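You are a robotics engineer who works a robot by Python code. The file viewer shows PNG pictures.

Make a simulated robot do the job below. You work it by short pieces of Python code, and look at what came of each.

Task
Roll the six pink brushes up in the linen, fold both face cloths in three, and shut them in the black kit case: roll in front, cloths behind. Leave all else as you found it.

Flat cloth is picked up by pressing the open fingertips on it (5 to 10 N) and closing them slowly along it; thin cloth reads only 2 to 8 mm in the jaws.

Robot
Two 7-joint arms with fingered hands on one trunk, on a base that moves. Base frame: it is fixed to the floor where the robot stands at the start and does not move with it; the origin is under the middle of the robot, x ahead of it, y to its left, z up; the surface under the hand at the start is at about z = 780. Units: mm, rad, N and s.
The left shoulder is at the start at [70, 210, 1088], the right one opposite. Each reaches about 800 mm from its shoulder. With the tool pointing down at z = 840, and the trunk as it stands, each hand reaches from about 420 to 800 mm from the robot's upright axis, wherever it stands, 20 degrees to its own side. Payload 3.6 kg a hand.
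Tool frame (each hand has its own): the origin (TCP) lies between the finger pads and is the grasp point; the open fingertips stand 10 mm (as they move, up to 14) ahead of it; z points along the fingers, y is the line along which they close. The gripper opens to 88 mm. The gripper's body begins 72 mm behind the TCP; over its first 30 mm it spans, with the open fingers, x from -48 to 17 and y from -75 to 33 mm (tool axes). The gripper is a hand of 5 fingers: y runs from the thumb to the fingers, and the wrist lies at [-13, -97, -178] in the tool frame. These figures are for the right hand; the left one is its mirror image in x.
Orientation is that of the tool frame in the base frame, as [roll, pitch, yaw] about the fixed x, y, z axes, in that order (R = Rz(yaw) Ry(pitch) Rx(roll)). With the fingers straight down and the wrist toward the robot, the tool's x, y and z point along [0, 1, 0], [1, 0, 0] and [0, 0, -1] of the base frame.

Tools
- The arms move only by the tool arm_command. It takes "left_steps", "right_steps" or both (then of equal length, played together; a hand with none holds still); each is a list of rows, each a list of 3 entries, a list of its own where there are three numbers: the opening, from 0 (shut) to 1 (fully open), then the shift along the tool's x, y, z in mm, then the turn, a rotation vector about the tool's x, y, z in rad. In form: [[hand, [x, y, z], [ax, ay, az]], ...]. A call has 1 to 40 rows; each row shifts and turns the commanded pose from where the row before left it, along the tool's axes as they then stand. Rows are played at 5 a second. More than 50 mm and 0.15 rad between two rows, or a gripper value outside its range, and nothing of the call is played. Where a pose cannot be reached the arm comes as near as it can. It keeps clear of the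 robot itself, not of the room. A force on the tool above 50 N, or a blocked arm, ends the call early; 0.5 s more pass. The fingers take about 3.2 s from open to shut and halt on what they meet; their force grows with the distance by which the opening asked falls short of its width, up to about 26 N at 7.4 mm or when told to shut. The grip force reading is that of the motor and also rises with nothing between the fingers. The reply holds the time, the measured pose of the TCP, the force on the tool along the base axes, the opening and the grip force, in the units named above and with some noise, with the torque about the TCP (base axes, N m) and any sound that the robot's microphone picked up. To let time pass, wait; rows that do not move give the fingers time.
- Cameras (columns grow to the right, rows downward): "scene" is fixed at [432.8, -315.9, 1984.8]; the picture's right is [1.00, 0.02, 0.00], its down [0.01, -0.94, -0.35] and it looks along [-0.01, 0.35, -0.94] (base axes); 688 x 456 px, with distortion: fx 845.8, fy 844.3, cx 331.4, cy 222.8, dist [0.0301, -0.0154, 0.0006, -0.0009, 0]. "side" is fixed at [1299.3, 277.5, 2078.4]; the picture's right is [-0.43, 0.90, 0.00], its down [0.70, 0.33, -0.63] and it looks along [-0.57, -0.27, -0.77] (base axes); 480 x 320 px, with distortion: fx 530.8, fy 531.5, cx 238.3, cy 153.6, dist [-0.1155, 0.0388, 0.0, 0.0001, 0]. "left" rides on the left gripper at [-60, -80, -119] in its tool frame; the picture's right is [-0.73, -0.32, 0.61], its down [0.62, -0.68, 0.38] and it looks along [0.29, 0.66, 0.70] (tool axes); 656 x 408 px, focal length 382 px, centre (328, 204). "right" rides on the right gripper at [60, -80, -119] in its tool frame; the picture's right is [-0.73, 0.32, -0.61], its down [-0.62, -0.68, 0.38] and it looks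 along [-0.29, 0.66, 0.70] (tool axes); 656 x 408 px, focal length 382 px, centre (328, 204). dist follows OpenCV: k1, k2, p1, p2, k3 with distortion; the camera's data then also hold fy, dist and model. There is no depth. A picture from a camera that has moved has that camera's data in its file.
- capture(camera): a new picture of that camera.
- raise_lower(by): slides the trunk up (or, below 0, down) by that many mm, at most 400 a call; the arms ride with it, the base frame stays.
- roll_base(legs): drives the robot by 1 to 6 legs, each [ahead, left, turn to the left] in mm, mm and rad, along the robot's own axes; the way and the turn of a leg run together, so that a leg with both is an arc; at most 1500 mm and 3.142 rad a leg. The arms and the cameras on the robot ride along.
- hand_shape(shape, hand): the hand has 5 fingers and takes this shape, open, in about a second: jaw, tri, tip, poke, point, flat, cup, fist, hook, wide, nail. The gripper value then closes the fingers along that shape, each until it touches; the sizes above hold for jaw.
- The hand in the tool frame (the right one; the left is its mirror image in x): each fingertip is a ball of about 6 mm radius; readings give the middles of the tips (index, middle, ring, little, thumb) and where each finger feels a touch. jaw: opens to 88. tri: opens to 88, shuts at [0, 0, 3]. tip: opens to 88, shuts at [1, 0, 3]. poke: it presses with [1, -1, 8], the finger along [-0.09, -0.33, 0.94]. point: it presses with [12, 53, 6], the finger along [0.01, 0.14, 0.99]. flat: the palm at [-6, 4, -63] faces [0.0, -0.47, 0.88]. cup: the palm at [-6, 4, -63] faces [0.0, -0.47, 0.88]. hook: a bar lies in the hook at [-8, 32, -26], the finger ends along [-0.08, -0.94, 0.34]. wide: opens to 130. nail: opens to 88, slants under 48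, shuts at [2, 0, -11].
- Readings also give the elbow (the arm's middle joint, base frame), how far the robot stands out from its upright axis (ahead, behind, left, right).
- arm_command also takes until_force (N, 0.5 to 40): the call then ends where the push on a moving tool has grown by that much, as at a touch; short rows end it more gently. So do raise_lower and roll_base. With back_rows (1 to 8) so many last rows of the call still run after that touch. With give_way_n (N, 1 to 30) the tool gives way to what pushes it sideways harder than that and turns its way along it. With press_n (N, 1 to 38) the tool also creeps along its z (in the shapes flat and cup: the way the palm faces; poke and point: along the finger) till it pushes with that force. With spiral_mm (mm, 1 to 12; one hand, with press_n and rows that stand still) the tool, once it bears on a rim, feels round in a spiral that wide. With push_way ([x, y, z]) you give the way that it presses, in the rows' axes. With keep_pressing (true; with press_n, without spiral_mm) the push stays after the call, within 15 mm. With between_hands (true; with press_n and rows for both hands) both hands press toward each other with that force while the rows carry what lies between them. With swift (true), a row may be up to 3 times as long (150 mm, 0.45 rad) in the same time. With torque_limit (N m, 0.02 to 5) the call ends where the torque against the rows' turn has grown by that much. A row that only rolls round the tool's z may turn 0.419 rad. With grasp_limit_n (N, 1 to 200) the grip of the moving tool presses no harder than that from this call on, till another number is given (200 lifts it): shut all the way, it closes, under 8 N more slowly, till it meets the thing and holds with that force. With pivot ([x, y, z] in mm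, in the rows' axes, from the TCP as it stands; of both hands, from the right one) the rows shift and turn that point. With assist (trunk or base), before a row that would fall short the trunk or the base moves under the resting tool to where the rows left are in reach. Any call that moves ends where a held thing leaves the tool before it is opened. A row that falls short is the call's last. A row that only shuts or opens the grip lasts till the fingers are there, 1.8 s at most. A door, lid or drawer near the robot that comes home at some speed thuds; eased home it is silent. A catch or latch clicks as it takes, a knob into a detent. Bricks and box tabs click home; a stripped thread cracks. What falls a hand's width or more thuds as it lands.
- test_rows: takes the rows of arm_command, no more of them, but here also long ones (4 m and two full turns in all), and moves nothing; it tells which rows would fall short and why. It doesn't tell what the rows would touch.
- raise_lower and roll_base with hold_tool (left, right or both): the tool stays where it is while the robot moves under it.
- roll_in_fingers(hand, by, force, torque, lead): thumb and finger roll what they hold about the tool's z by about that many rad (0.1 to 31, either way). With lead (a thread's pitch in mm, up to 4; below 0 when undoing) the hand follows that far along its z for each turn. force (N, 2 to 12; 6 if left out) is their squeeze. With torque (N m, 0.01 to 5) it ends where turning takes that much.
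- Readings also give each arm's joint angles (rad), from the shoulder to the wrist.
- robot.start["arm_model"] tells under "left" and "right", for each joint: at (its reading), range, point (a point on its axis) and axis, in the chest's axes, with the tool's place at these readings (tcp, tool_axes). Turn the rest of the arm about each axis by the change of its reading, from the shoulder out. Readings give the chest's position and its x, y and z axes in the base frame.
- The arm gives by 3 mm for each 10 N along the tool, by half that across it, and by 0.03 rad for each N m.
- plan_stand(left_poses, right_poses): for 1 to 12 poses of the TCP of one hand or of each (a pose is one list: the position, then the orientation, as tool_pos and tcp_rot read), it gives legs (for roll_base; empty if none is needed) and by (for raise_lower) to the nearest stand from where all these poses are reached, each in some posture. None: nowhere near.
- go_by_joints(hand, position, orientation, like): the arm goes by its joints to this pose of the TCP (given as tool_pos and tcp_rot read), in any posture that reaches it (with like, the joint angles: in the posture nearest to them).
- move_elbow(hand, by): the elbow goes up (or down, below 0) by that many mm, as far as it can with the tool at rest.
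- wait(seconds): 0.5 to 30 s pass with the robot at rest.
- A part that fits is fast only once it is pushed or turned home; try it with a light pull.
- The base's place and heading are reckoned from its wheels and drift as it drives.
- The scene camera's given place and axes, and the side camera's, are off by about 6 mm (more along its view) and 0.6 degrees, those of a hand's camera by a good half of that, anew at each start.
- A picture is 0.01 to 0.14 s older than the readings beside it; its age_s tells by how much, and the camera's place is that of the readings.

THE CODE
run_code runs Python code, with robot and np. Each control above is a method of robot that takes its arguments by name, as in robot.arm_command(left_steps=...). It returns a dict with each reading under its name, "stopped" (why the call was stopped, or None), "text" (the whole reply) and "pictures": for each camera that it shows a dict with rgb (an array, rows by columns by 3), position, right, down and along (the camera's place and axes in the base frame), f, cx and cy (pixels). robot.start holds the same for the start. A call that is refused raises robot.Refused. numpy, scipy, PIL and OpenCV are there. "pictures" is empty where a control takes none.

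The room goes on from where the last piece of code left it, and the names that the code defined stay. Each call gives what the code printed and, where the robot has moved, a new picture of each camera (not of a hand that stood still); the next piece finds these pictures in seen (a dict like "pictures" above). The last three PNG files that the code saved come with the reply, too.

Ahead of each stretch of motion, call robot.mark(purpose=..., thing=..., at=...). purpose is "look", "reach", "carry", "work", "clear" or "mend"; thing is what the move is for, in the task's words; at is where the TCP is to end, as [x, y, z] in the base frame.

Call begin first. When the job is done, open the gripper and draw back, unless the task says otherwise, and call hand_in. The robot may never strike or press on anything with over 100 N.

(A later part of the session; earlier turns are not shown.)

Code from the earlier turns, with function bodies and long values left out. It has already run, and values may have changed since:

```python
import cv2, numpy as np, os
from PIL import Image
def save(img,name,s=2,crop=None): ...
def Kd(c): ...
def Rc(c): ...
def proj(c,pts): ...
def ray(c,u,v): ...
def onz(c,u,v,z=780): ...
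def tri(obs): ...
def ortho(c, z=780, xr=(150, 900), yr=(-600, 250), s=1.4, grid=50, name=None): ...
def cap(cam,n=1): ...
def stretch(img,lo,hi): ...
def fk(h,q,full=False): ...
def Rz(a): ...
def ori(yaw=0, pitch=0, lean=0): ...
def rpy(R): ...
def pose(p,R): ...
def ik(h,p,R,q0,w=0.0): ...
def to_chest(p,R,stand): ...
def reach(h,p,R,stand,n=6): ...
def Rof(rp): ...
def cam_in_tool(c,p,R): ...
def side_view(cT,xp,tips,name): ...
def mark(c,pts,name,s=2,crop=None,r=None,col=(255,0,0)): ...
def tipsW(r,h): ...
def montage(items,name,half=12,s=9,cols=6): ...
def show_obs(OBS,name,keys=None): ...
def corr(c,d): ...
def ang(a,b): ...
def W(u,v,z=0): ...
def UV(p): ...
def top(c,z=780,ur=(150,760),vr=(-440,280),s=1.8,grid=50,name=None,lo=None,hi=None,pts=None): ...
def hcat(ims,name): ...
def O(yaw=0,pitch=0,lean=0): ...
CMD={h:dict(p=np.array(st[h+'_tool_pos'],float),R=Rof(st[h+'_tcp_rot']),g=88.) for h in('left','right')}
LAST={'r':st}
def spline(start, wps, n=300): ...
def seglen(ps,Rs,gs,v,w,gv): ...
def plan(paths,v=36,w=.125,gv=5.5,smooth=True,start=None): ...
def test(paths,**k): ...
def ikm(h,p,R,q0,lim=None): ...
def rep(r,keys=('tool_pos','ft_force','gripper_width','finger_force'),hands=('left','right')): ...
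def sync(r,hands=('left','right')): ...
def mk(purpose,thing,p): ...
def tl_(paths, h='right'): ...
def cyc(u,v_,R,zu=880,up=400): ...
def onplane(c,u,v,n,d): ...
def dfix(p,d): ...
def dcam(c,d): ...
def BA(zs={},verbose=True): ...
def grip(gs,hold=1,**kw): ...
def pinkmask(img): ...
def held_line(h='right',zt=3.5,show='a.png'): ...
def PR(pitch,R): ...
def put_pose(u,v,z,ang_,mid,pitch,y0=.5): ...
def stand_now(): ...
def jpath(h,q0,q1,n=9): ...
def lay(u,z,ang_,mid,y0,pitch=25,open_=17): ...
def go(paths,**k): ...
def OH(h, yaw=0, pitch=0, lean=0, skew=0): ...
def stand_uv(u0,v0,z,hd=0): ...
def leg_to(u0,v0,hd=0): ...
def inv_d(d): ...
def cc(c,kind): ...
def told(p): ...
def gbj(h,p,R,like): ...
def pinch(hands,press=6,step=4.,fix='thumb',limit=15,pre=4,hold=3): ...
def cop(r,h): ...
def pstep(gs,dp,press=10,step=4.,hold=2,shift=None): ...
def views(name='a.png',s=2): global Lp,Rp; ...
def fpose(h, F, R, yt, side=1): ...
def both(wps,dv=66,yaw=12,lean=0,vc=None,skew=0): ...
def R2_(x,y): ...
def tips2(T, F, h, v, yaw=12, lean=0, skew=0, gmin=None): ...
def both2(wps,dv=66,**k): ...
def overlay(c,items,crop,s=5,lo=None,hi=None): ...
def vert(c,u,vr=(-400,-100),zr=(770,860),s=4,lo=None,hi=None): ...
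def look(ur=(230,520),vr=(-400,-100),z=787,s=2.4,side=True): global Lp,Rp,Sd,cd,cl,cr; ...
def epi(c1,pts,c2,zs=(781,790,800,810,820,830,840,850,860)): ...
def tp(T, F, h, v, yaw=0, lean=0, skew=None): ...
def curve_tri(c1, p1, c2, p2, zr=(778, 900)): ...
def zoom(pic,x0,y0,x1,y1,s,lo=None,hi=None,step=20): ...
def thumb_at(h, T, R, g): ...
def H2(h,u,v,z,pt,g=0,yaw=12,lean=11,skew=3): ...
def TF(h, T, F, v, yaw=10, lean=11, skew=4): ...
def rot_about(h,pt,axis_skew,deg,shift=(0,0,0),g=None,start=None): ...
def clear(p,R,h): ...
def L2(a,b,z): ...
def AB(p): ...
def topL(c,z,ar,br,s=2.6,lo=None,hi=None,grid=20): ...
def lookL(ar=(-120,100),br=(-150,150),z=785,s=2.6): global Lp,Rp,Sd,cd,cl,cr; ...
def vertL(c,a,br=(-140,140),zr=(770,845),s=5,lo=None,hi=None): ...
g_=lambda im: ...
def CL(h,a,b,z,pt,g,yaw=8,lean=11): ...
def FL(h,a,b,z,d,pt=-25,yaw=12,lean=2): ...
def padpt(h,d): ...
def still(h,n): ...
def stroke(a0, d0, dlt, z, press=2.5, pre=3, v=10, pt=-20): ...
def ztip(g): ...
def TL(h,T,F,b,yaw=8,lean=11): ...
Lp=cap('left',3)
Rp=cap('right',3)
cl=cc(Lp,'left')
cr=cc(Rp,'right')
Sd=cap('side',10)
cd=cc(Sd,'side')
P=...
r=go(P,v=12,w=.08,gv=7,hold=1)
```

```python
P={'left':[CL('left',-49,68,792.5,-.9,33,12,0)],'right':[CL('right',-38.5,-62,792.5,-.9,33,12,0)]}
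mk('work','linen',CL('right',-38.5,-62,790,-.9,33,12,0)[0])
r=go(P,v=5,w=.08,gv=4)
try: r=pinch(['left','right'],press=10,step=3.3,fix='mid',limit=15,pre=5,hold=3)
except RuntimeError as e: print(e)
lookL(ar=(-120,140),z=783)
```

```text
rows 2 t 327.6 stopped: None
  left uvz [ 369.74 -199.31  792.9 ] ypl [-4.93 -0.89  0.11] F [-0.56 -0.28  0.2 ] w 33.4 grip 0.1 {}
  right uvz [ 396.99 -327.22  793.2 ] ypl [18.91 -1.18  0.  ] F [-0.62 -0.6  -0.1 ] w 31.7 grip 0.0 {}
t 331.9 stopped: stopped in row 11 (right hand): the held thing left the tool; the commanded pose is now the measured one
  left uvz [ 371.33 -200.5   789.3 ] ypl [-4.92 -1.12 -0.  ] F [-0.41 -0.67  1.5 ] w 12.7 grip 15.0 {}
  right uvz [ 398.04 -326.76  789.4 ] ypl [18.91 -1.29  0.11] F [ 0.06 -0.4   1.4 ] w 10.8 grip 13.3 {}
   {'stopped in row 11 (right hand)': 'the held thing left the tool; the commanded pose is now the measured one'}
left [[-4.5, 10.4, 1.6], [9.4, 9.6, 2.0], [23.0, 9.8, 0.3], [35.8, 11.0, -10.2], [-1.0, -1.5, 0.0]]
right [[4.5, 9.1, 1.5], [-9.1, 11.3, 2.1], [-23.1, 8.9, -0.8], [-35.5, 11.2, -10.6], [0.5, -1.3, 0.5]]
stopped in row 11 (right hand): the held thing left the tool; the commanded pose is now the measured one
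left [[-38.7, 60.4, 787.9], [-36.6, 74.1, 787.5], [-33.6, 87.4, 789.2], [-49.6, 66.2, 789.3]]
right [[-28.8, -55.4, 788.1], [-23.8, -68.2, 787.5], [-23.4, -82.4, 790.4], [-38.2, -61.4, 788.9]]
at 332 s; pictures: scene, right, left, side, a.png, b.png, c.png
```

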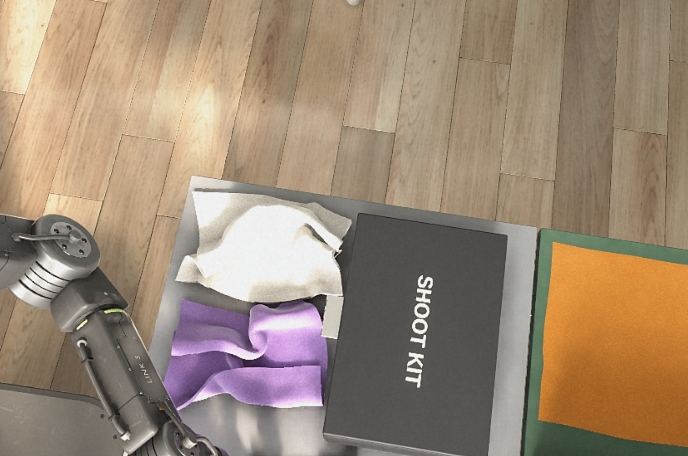

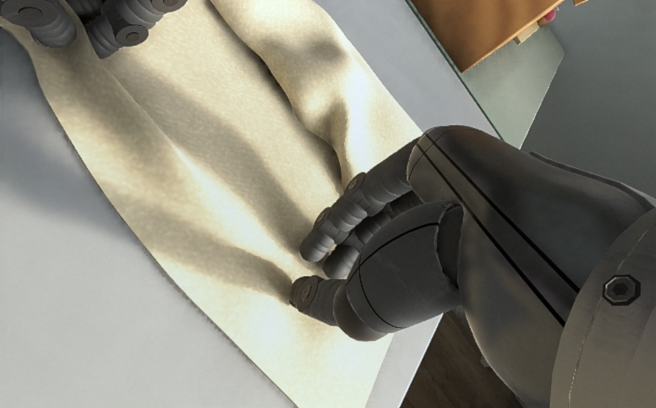

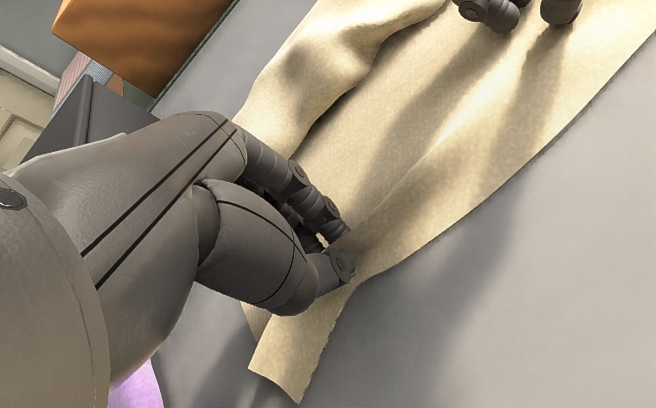

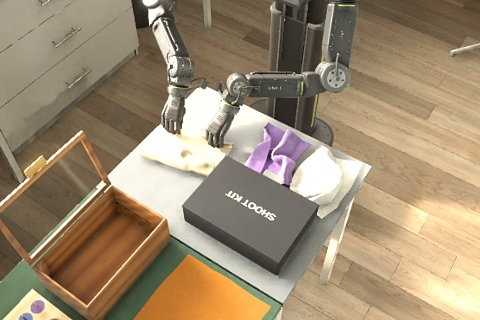

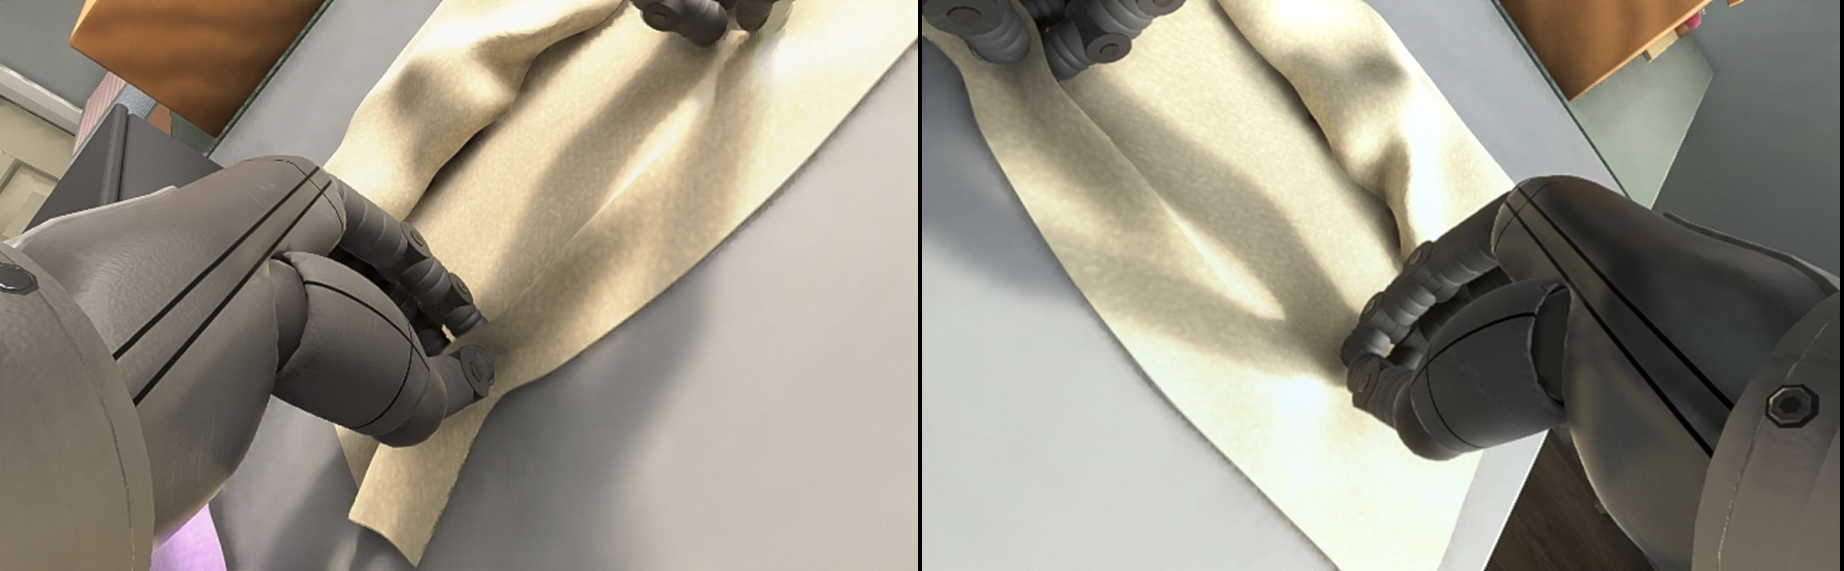

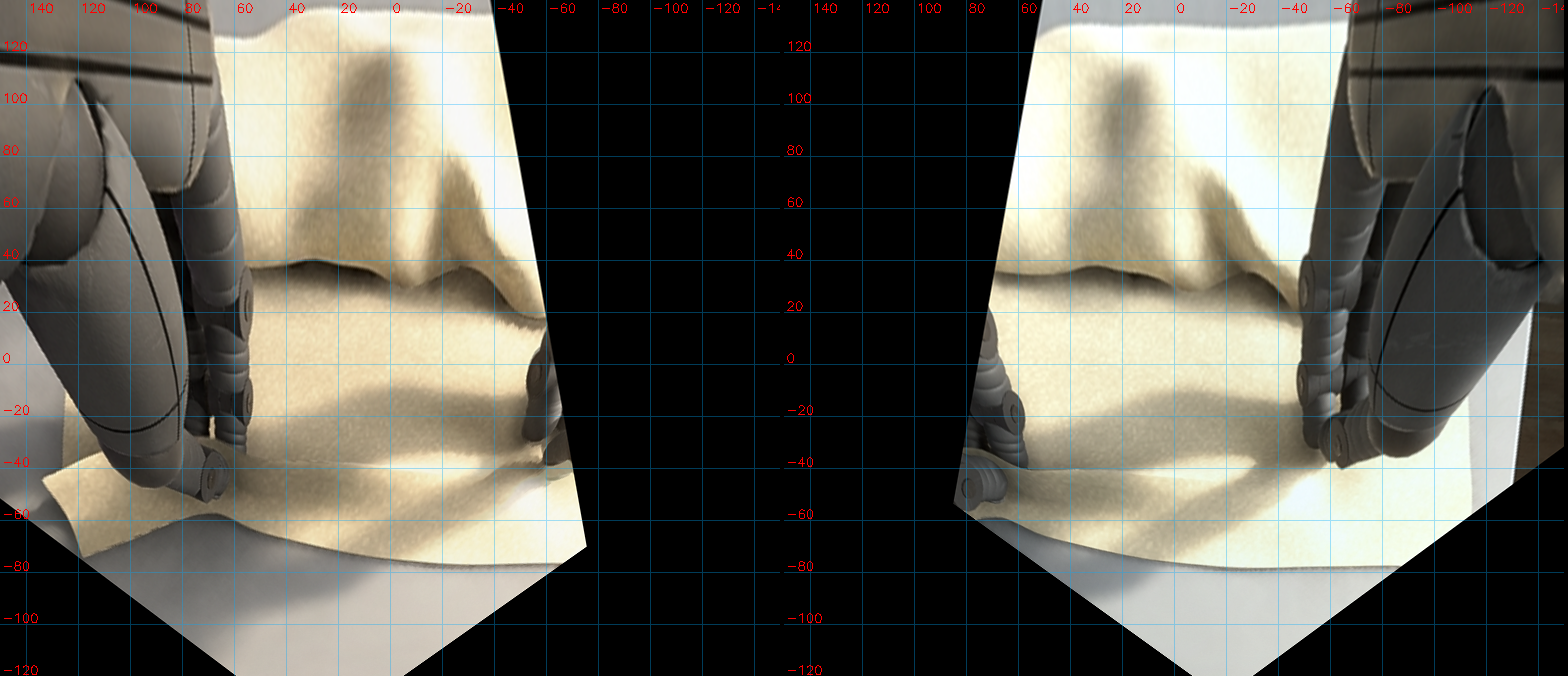

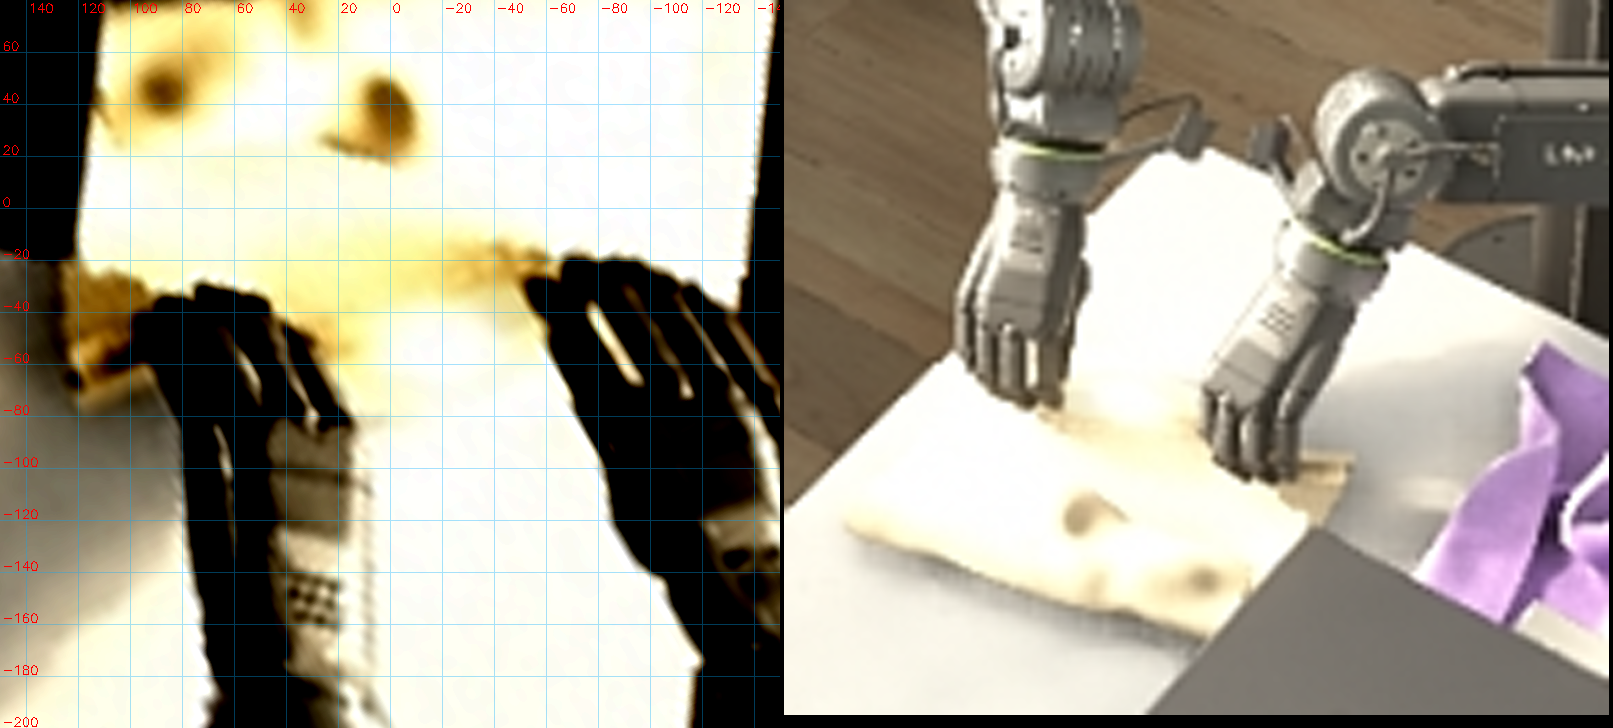

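```python
r=robot.arm_command(left_steps=[[0,[0,0,0],[0,0,0]]]*2,right_steps=[[10/130,[0,0,-2],[0,0,0]],[14/130,[0,0,-3],[0,0,0]]],grasp_limit_n=12);rep(r);sync(r);CMD['left']['g']=0;CMD['right']['g']=14
print(r['left_fingertips'])
P={'left':[CL('left',-46,66,801,0,0,11,3),CL('left',-42,64,820,3,0,10,8)],
   'right':[CL('right',-48,-60,806,-3,28,11,3),TL('right',(-96,794),(-48,808),-48,10,8)]}
mk('mend','linen',P['right'][-1][0])
try: r=go(P,v=9,w=.07,gv=6,hold=1)
except RuntimeError as e: print(e)
print(r['left_fingertips'])
lookL(ar=(-120,140),z=783)
Image.fromarray(np.vstack([vertL(cl,-65,s=5),vertL(cr,-65,s=5)])).save('c.png')
```

```text
t 333.6 stopped: None
  left uvz [ 371.43 -199.77  790.3 ] ypl [-4.92 -1.18 -0.  ] F [0.11 0.62 3.4 ] w 5.3 grip 12.0 {}
  right uvz [ 397.84 -326.79  793.5 ] ypl [18.91 -1.18  0.11] F [-0.12 -1.23 -0.6 ] w 13.8 grip 0.1 {}
[[-5.3, 8.3, 2.8], [9.0, 7.7, 3.2], [22.8, 4.7, -0.2], [35.3, 5.8, -10.1], [-1.1, -1.9, 0.8]]
rows 7 t 335.4 stopped: None
  left uvz [ 377.22 -202.77  818.6 ] ypl [-3.03  3.1  -8.32] F [ 0.79 -0.59 -0.8 ] w 3.0 grip 12.1 {}
  right uvz [ 359.94 -313.62  803.7 ] ypl [ 17.44 -16.19   5.07] F [-0.97 -1.66 -0.8 ] w 37.5 grip 0.1 {}
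[[-4.7, 8.4, 2.5], [8.9, 6.5, 3.0], [22.8, 3.0, 0.4], [36.1, 4.0, -10.2], [-0.1, -1.2, 0.9]]
left [[-35.1, 57.6, 816.4], [-34.7, 71.1, 814.0], [-35.7, 85.6, 814.7], [-43.6, 63.9, 817.8]]
right [[-49.3, -34.0, 807.8], [-47.2, -47.5, 806.7], [-44.0, -62.3, 808.5], [-96.7, -48.3, 794.2]]
at 336 s; pictures: scene, right, left, side, a.png, b.png, c.png
```

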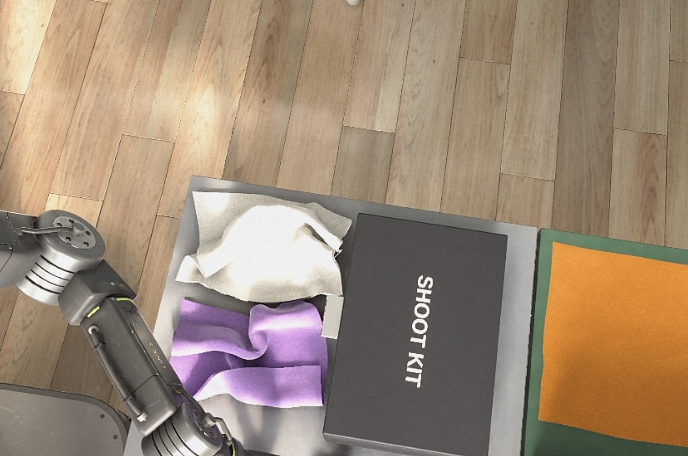

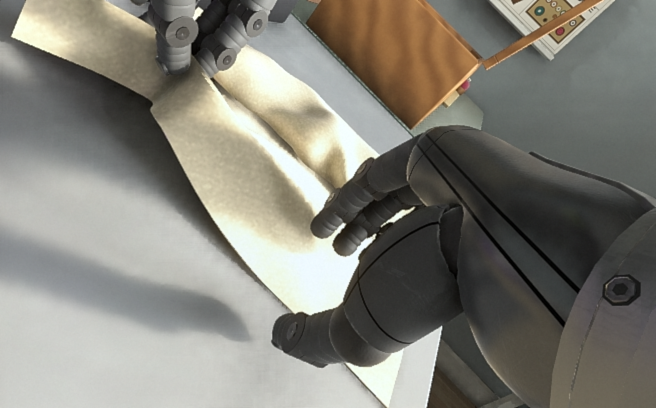

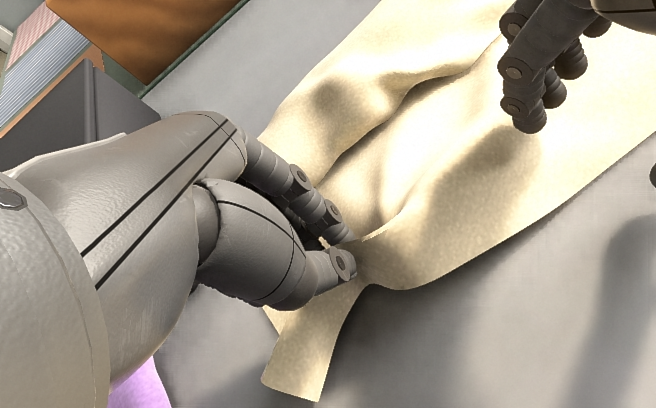

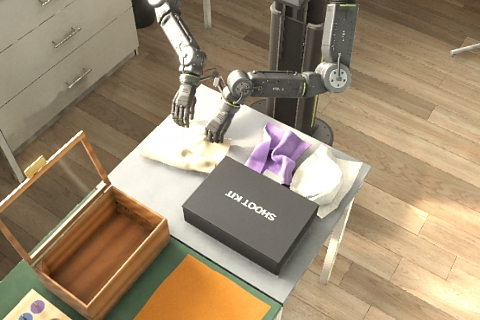

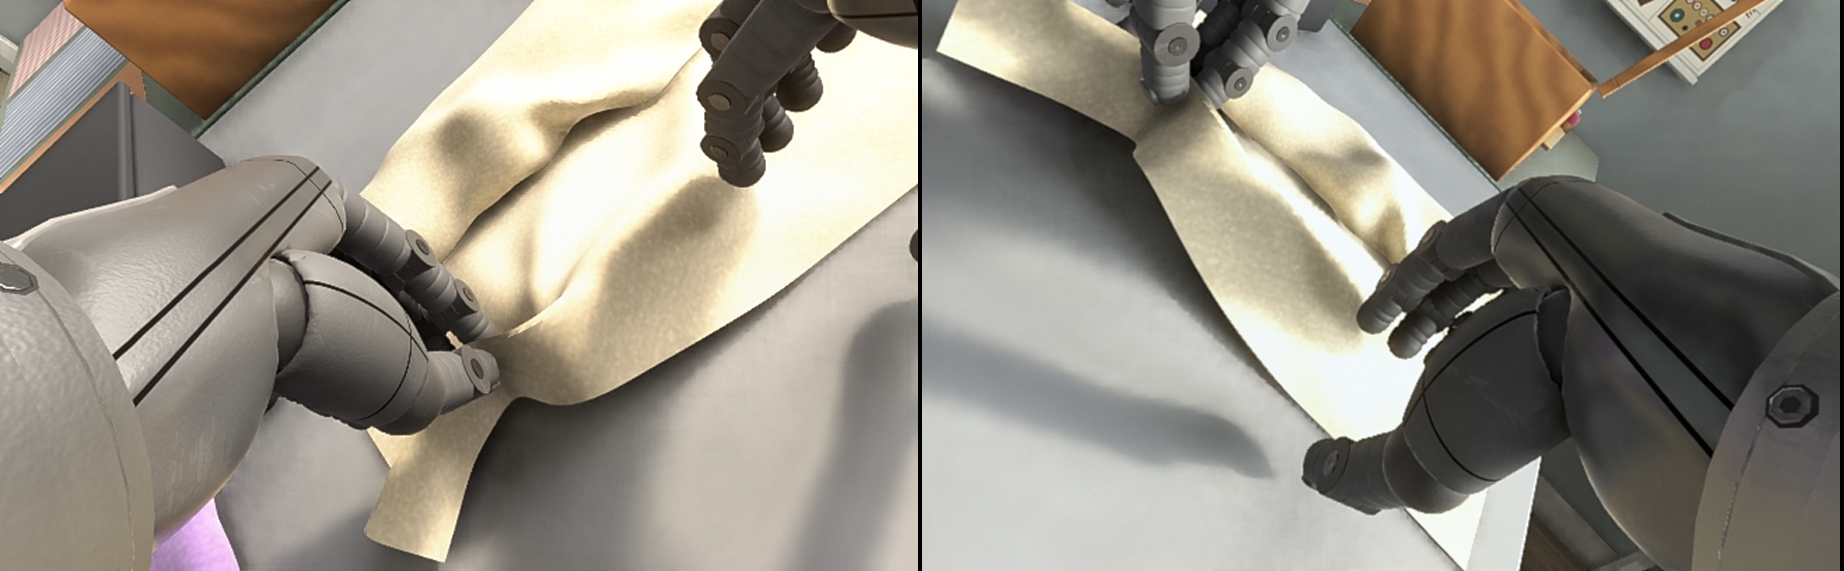

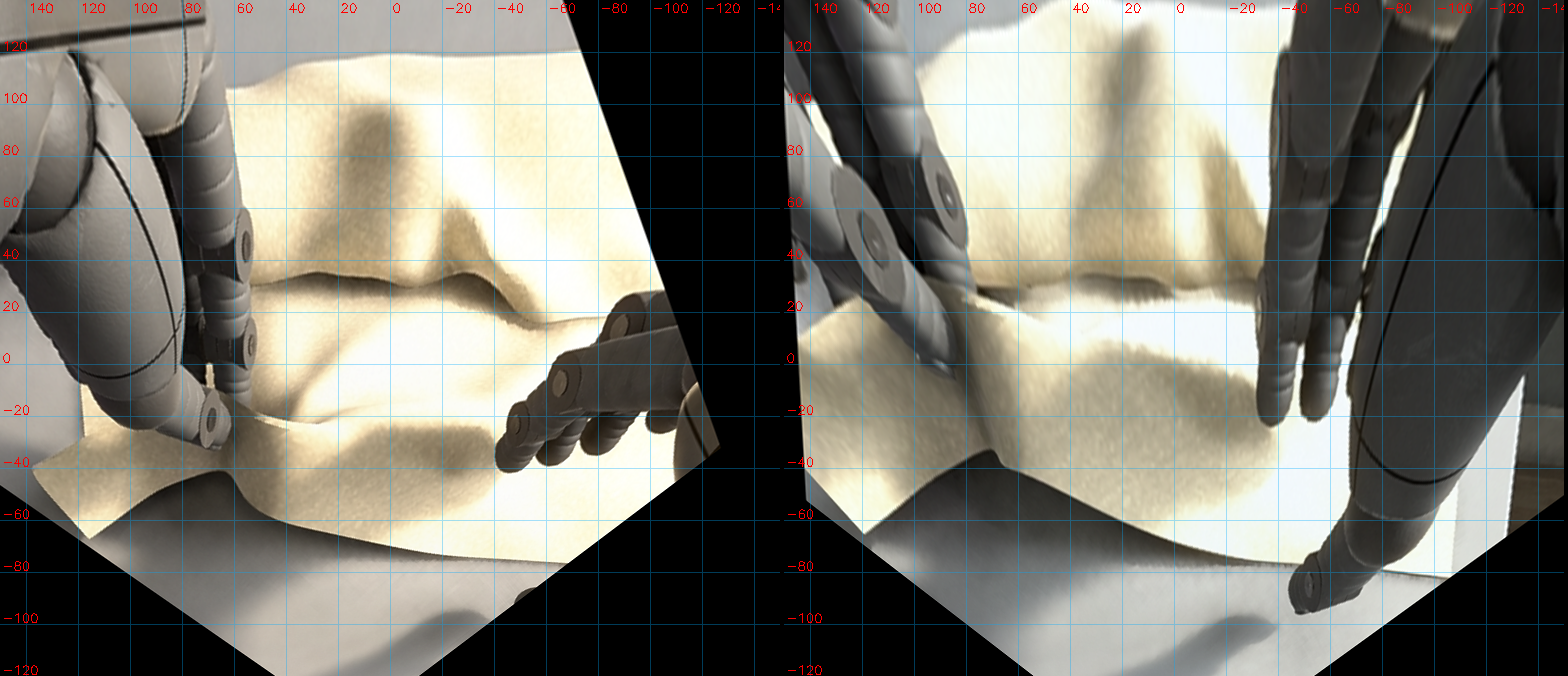

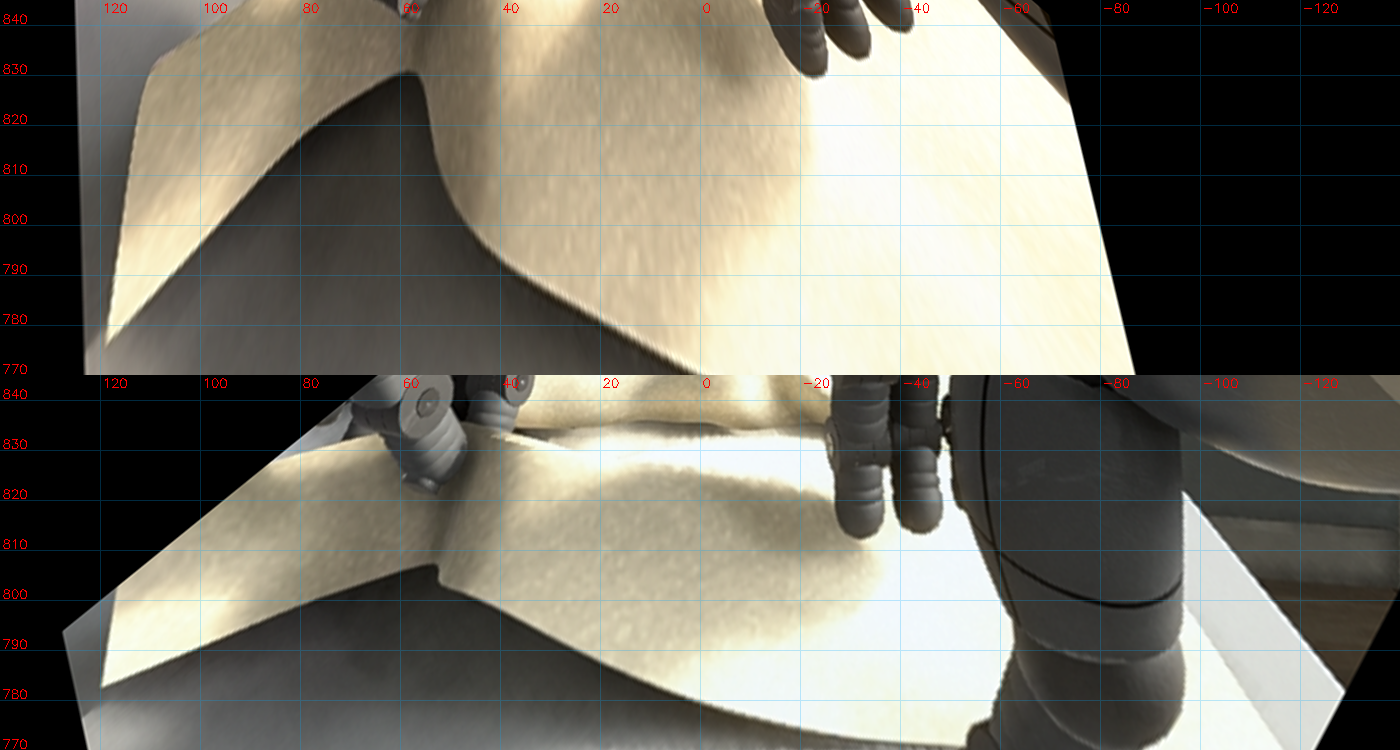

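```python
sync(LAST['r'])
P={'left':[CL('left',-34,66,838,4,0,10,10),CL('left',-22,66,853,5,0,10,12)],
   'right':[TL('right',(-93,790),(-50,812),-40,10,11),TL('right',(-87,788),(-48,815),-32,10,14)]}
try: r=go(P,v=10,w=.07,gv=6,hold=1)
except RuntimeError as e: print(e)
lookL(ar=(-120,140),z=783)
Image.fromarray(np.vstack([vertL(cl,-60,s=5),vertL(cr,-60,s=5)])).save('c.png')
```

```text
rows 6 t 338.4 stopped: None
  left uvz [ 397.6  -198.38  853.1 ] ypl [ -2.79   4.89 -13.  ] F [ 0.14 -0.99 -1.4 ] w 3.0 grip 12.4 {}
  right uvz [ 361.76 -297.7   804.2 ] ypl [ 19.02 -33.87   6.97] F [-0.68 -3.64 -0.9 ] w 36.3 grip 0.0 {}
left [[-14.3, 59.3, 851.0], [-14.3, 72.7, 847.6], [-15.7, 87.3, 848.3], [-22.9, 65.7, 852.4]]
right [[-49.3, -18.0, 814.7], [-45.7, -32.2, 814.0], [-41.9, -46.3, 815.8], [-88.3, -31.5, 788.7]]
at 339 s; pictures: scene, right, left, side, a.png, b.png, c.png
```

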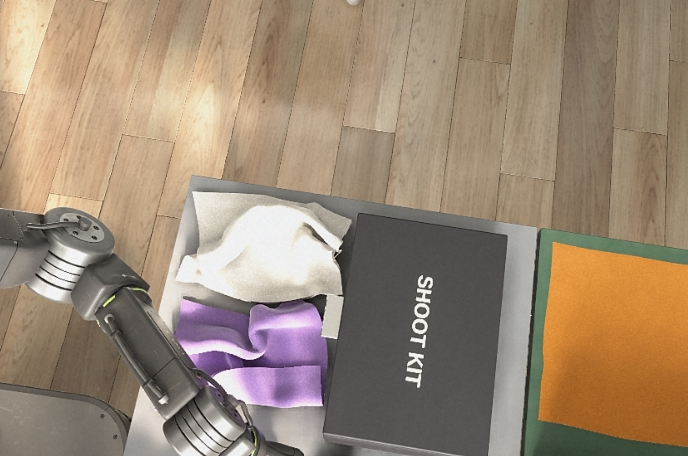

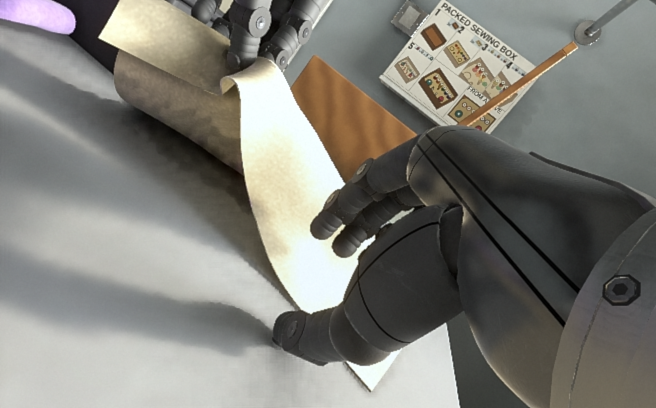

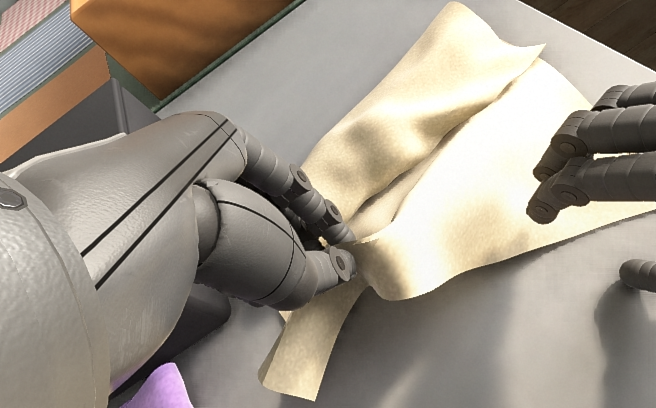

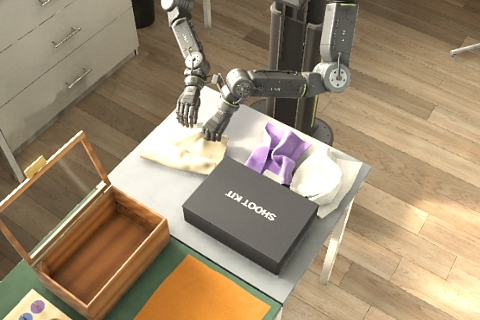

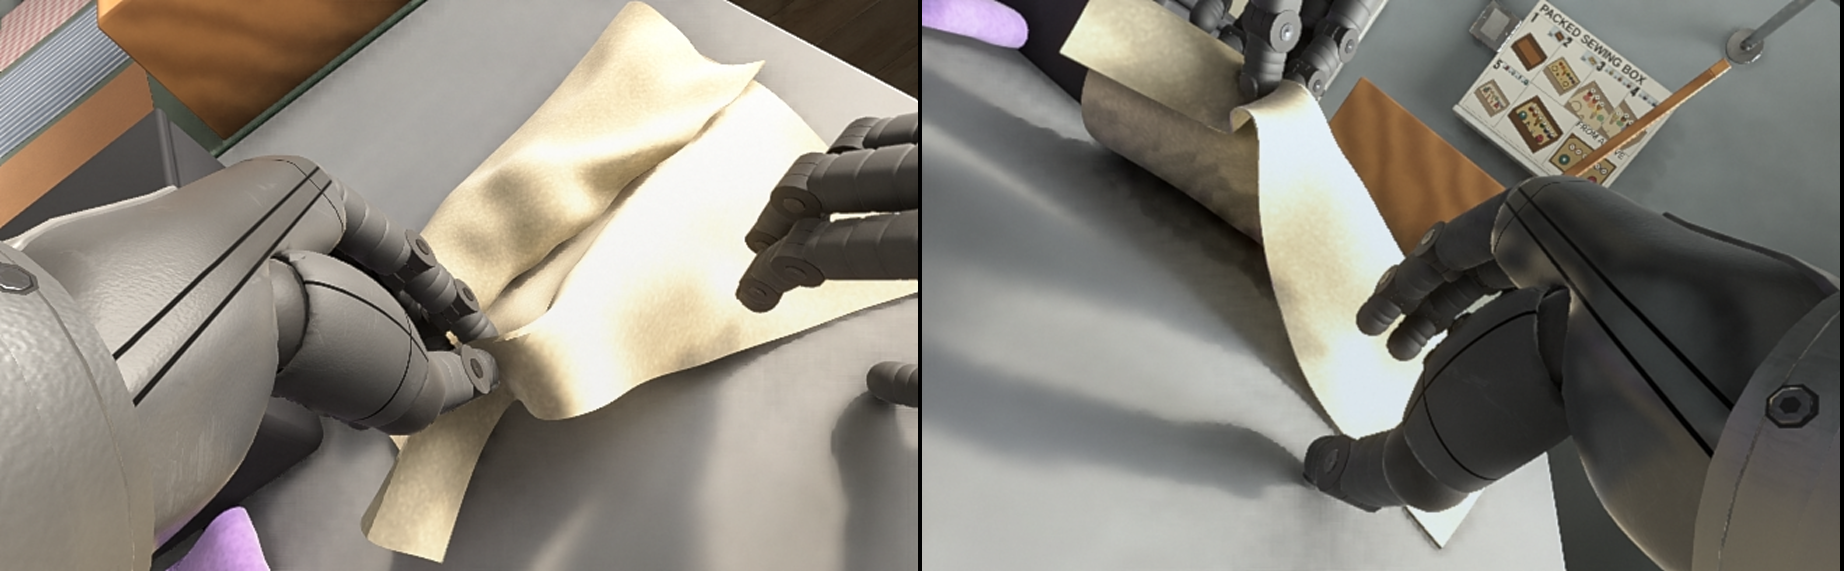

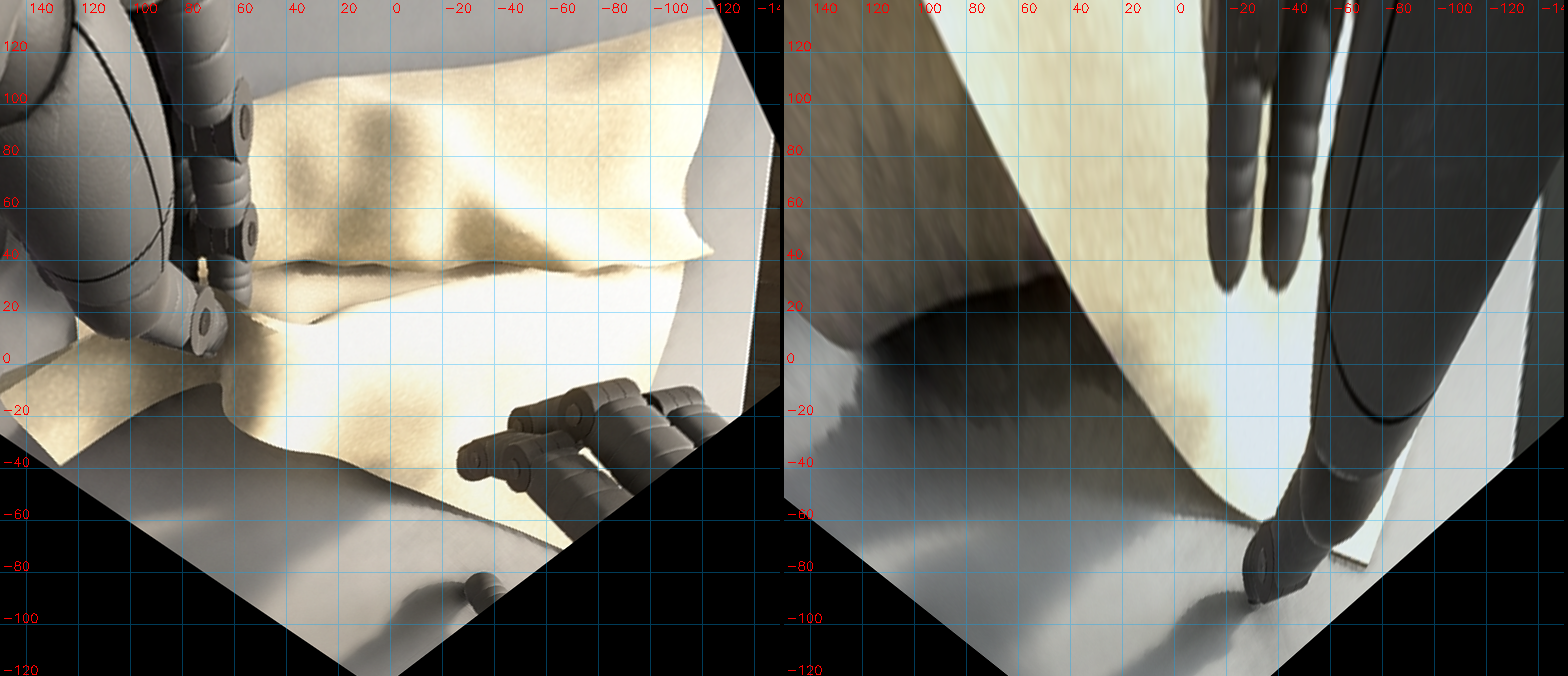

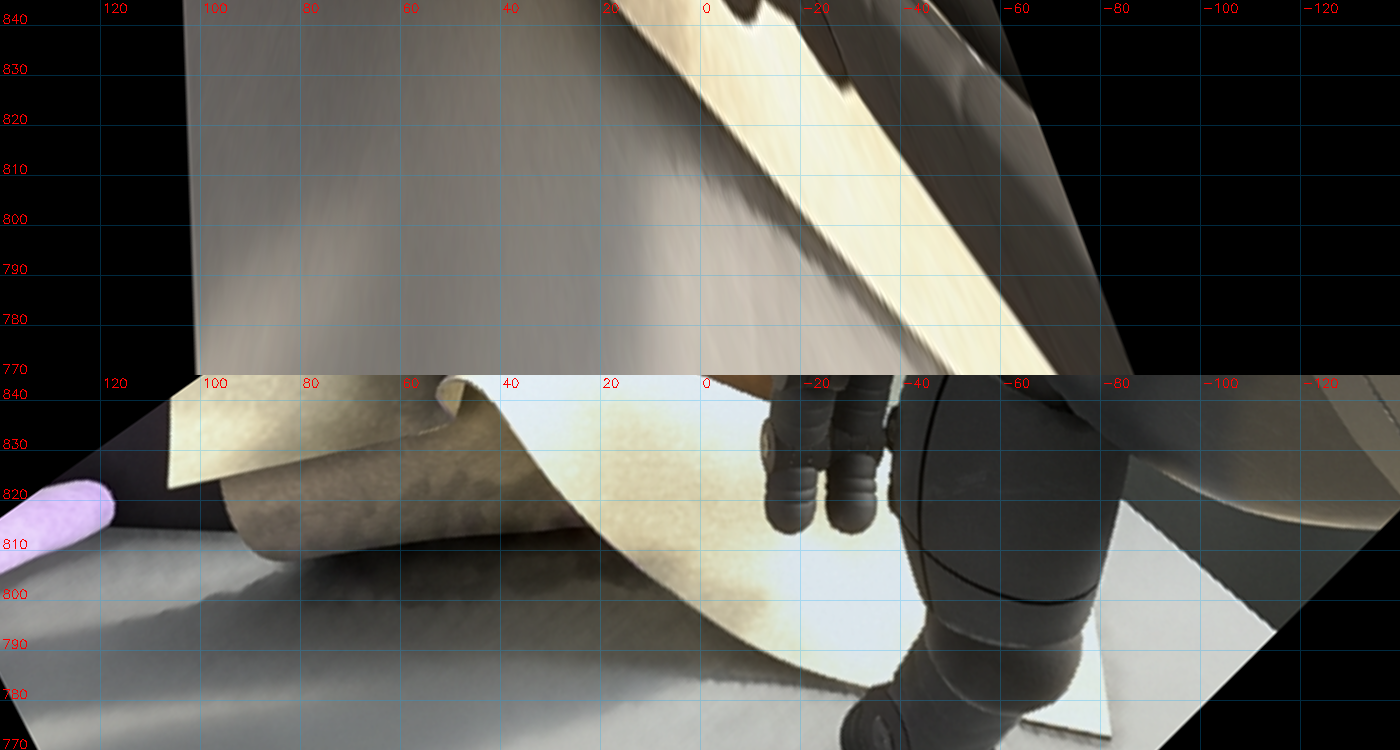

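```python
eL=np.array([(555,418),(600,405),(640,385),(700,367),(760,347),(820,328),(880,308),(915,296)])/1.4
eR=(np.array([(1252,110),(1260,170),(1264,240),(1273,295),(1292,350),(1316,397),(1340,432),(1410,512),(1440,545)])-[922,0])/1.4
try:
    res=curve_tri(cl,eL,cr,eR)
    print(res)
except Exception as e: print(e)
```

```text
(396.42857142857144, 298.5714285714286) [ 375.13 -211.38  842.75] 4.5
(428.5714285714286, 289.2857142857143) [ 374.3  -224.11  833.5 ] 0.1
(457.14285714285717, 275.0) [ 379.32 -238.79  813.25] 0.1
(500.00000000000006, 262.14285714285717) [ 379.09 -260.99  794.75] 0.1
(542.8571428571429, 247.85714285714286) [ 376.54 -283.95  784.5 ] 0.0
(585.7142857142858, 234.2857142857143) [ 371.74 -304.83  781.5 ] 0.1
(628.5714285714286, 220.0) [ 366.66 -324.    781.75] 0.1
(653.5714285714287, 211.42857142857144) [ 363.89 -334.78  782.  ] 0.2
[[ 375.13 -211.38  842.75]
 [ 374.3  -224.11  833.5 ]
 [ 379.32 -238.79  813.25]
 [ 379.09 -260.99  794.75]
 [ 376.54 -283.95  784.5 ]
 [ 371.74 -304.83  781.5 ]
 [ 366.66 -324.    781.75]
 [ 363.89 -334.78  782.  ]]
at 339 s; pictures: none, as the robot has not moved
```

```python
sync(LAST['r'],['right'])
pl=(CMD['left']['p'],CMD['left']['R'],0)
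P={'right':[TL('right',(-70,787.8),(-34,821),0,10,15),TL('right',(-50,787.6),(-15,822),5,10,15),TL('right',(-33,788.5),(2,823),3,10,15),TL('right',(-33,797),(2,826),-20,10,14)],'left':[pl]*4}
mk('reach','linen',P['right'][-1][0])
try: r=go(P,v=9,w=.07,gv=6,hold=1)
except RuntimeError as e: print(e)
lookL(ar=(-120,140),z=790)
```

```text
rows 12 t 341.9 stopped: None
  right uvz [ 412.37 -279.5   813.6 ] ypl [ 19.87 -39.02   5.83] F [-0.71 -3.44 -1.2 ] w 34.5 grip 0.0 {}
  left uvz [ 397.67 -198.17  853.2 ] ypl [ -2.79   4.89 -13.  ] F [-0.17 -0.93 -1.2 ] w 3.0 grip 11.9 {}
left [[-14.3, 59.5, 851.1], [-14.2, 72.9, 847.7], [-15.6, 87.5, 848.4], [-22.8, 65.9, 852.5]]
right [[1.2, -7.0, 825.6], [4.7, -20.2, 824.2], [6.9, -34.4, 826.9], [-33.1, -20.3, 796.1]]
at 343 s; pictures: scene, right, side, a.png, b.png, c.png
```

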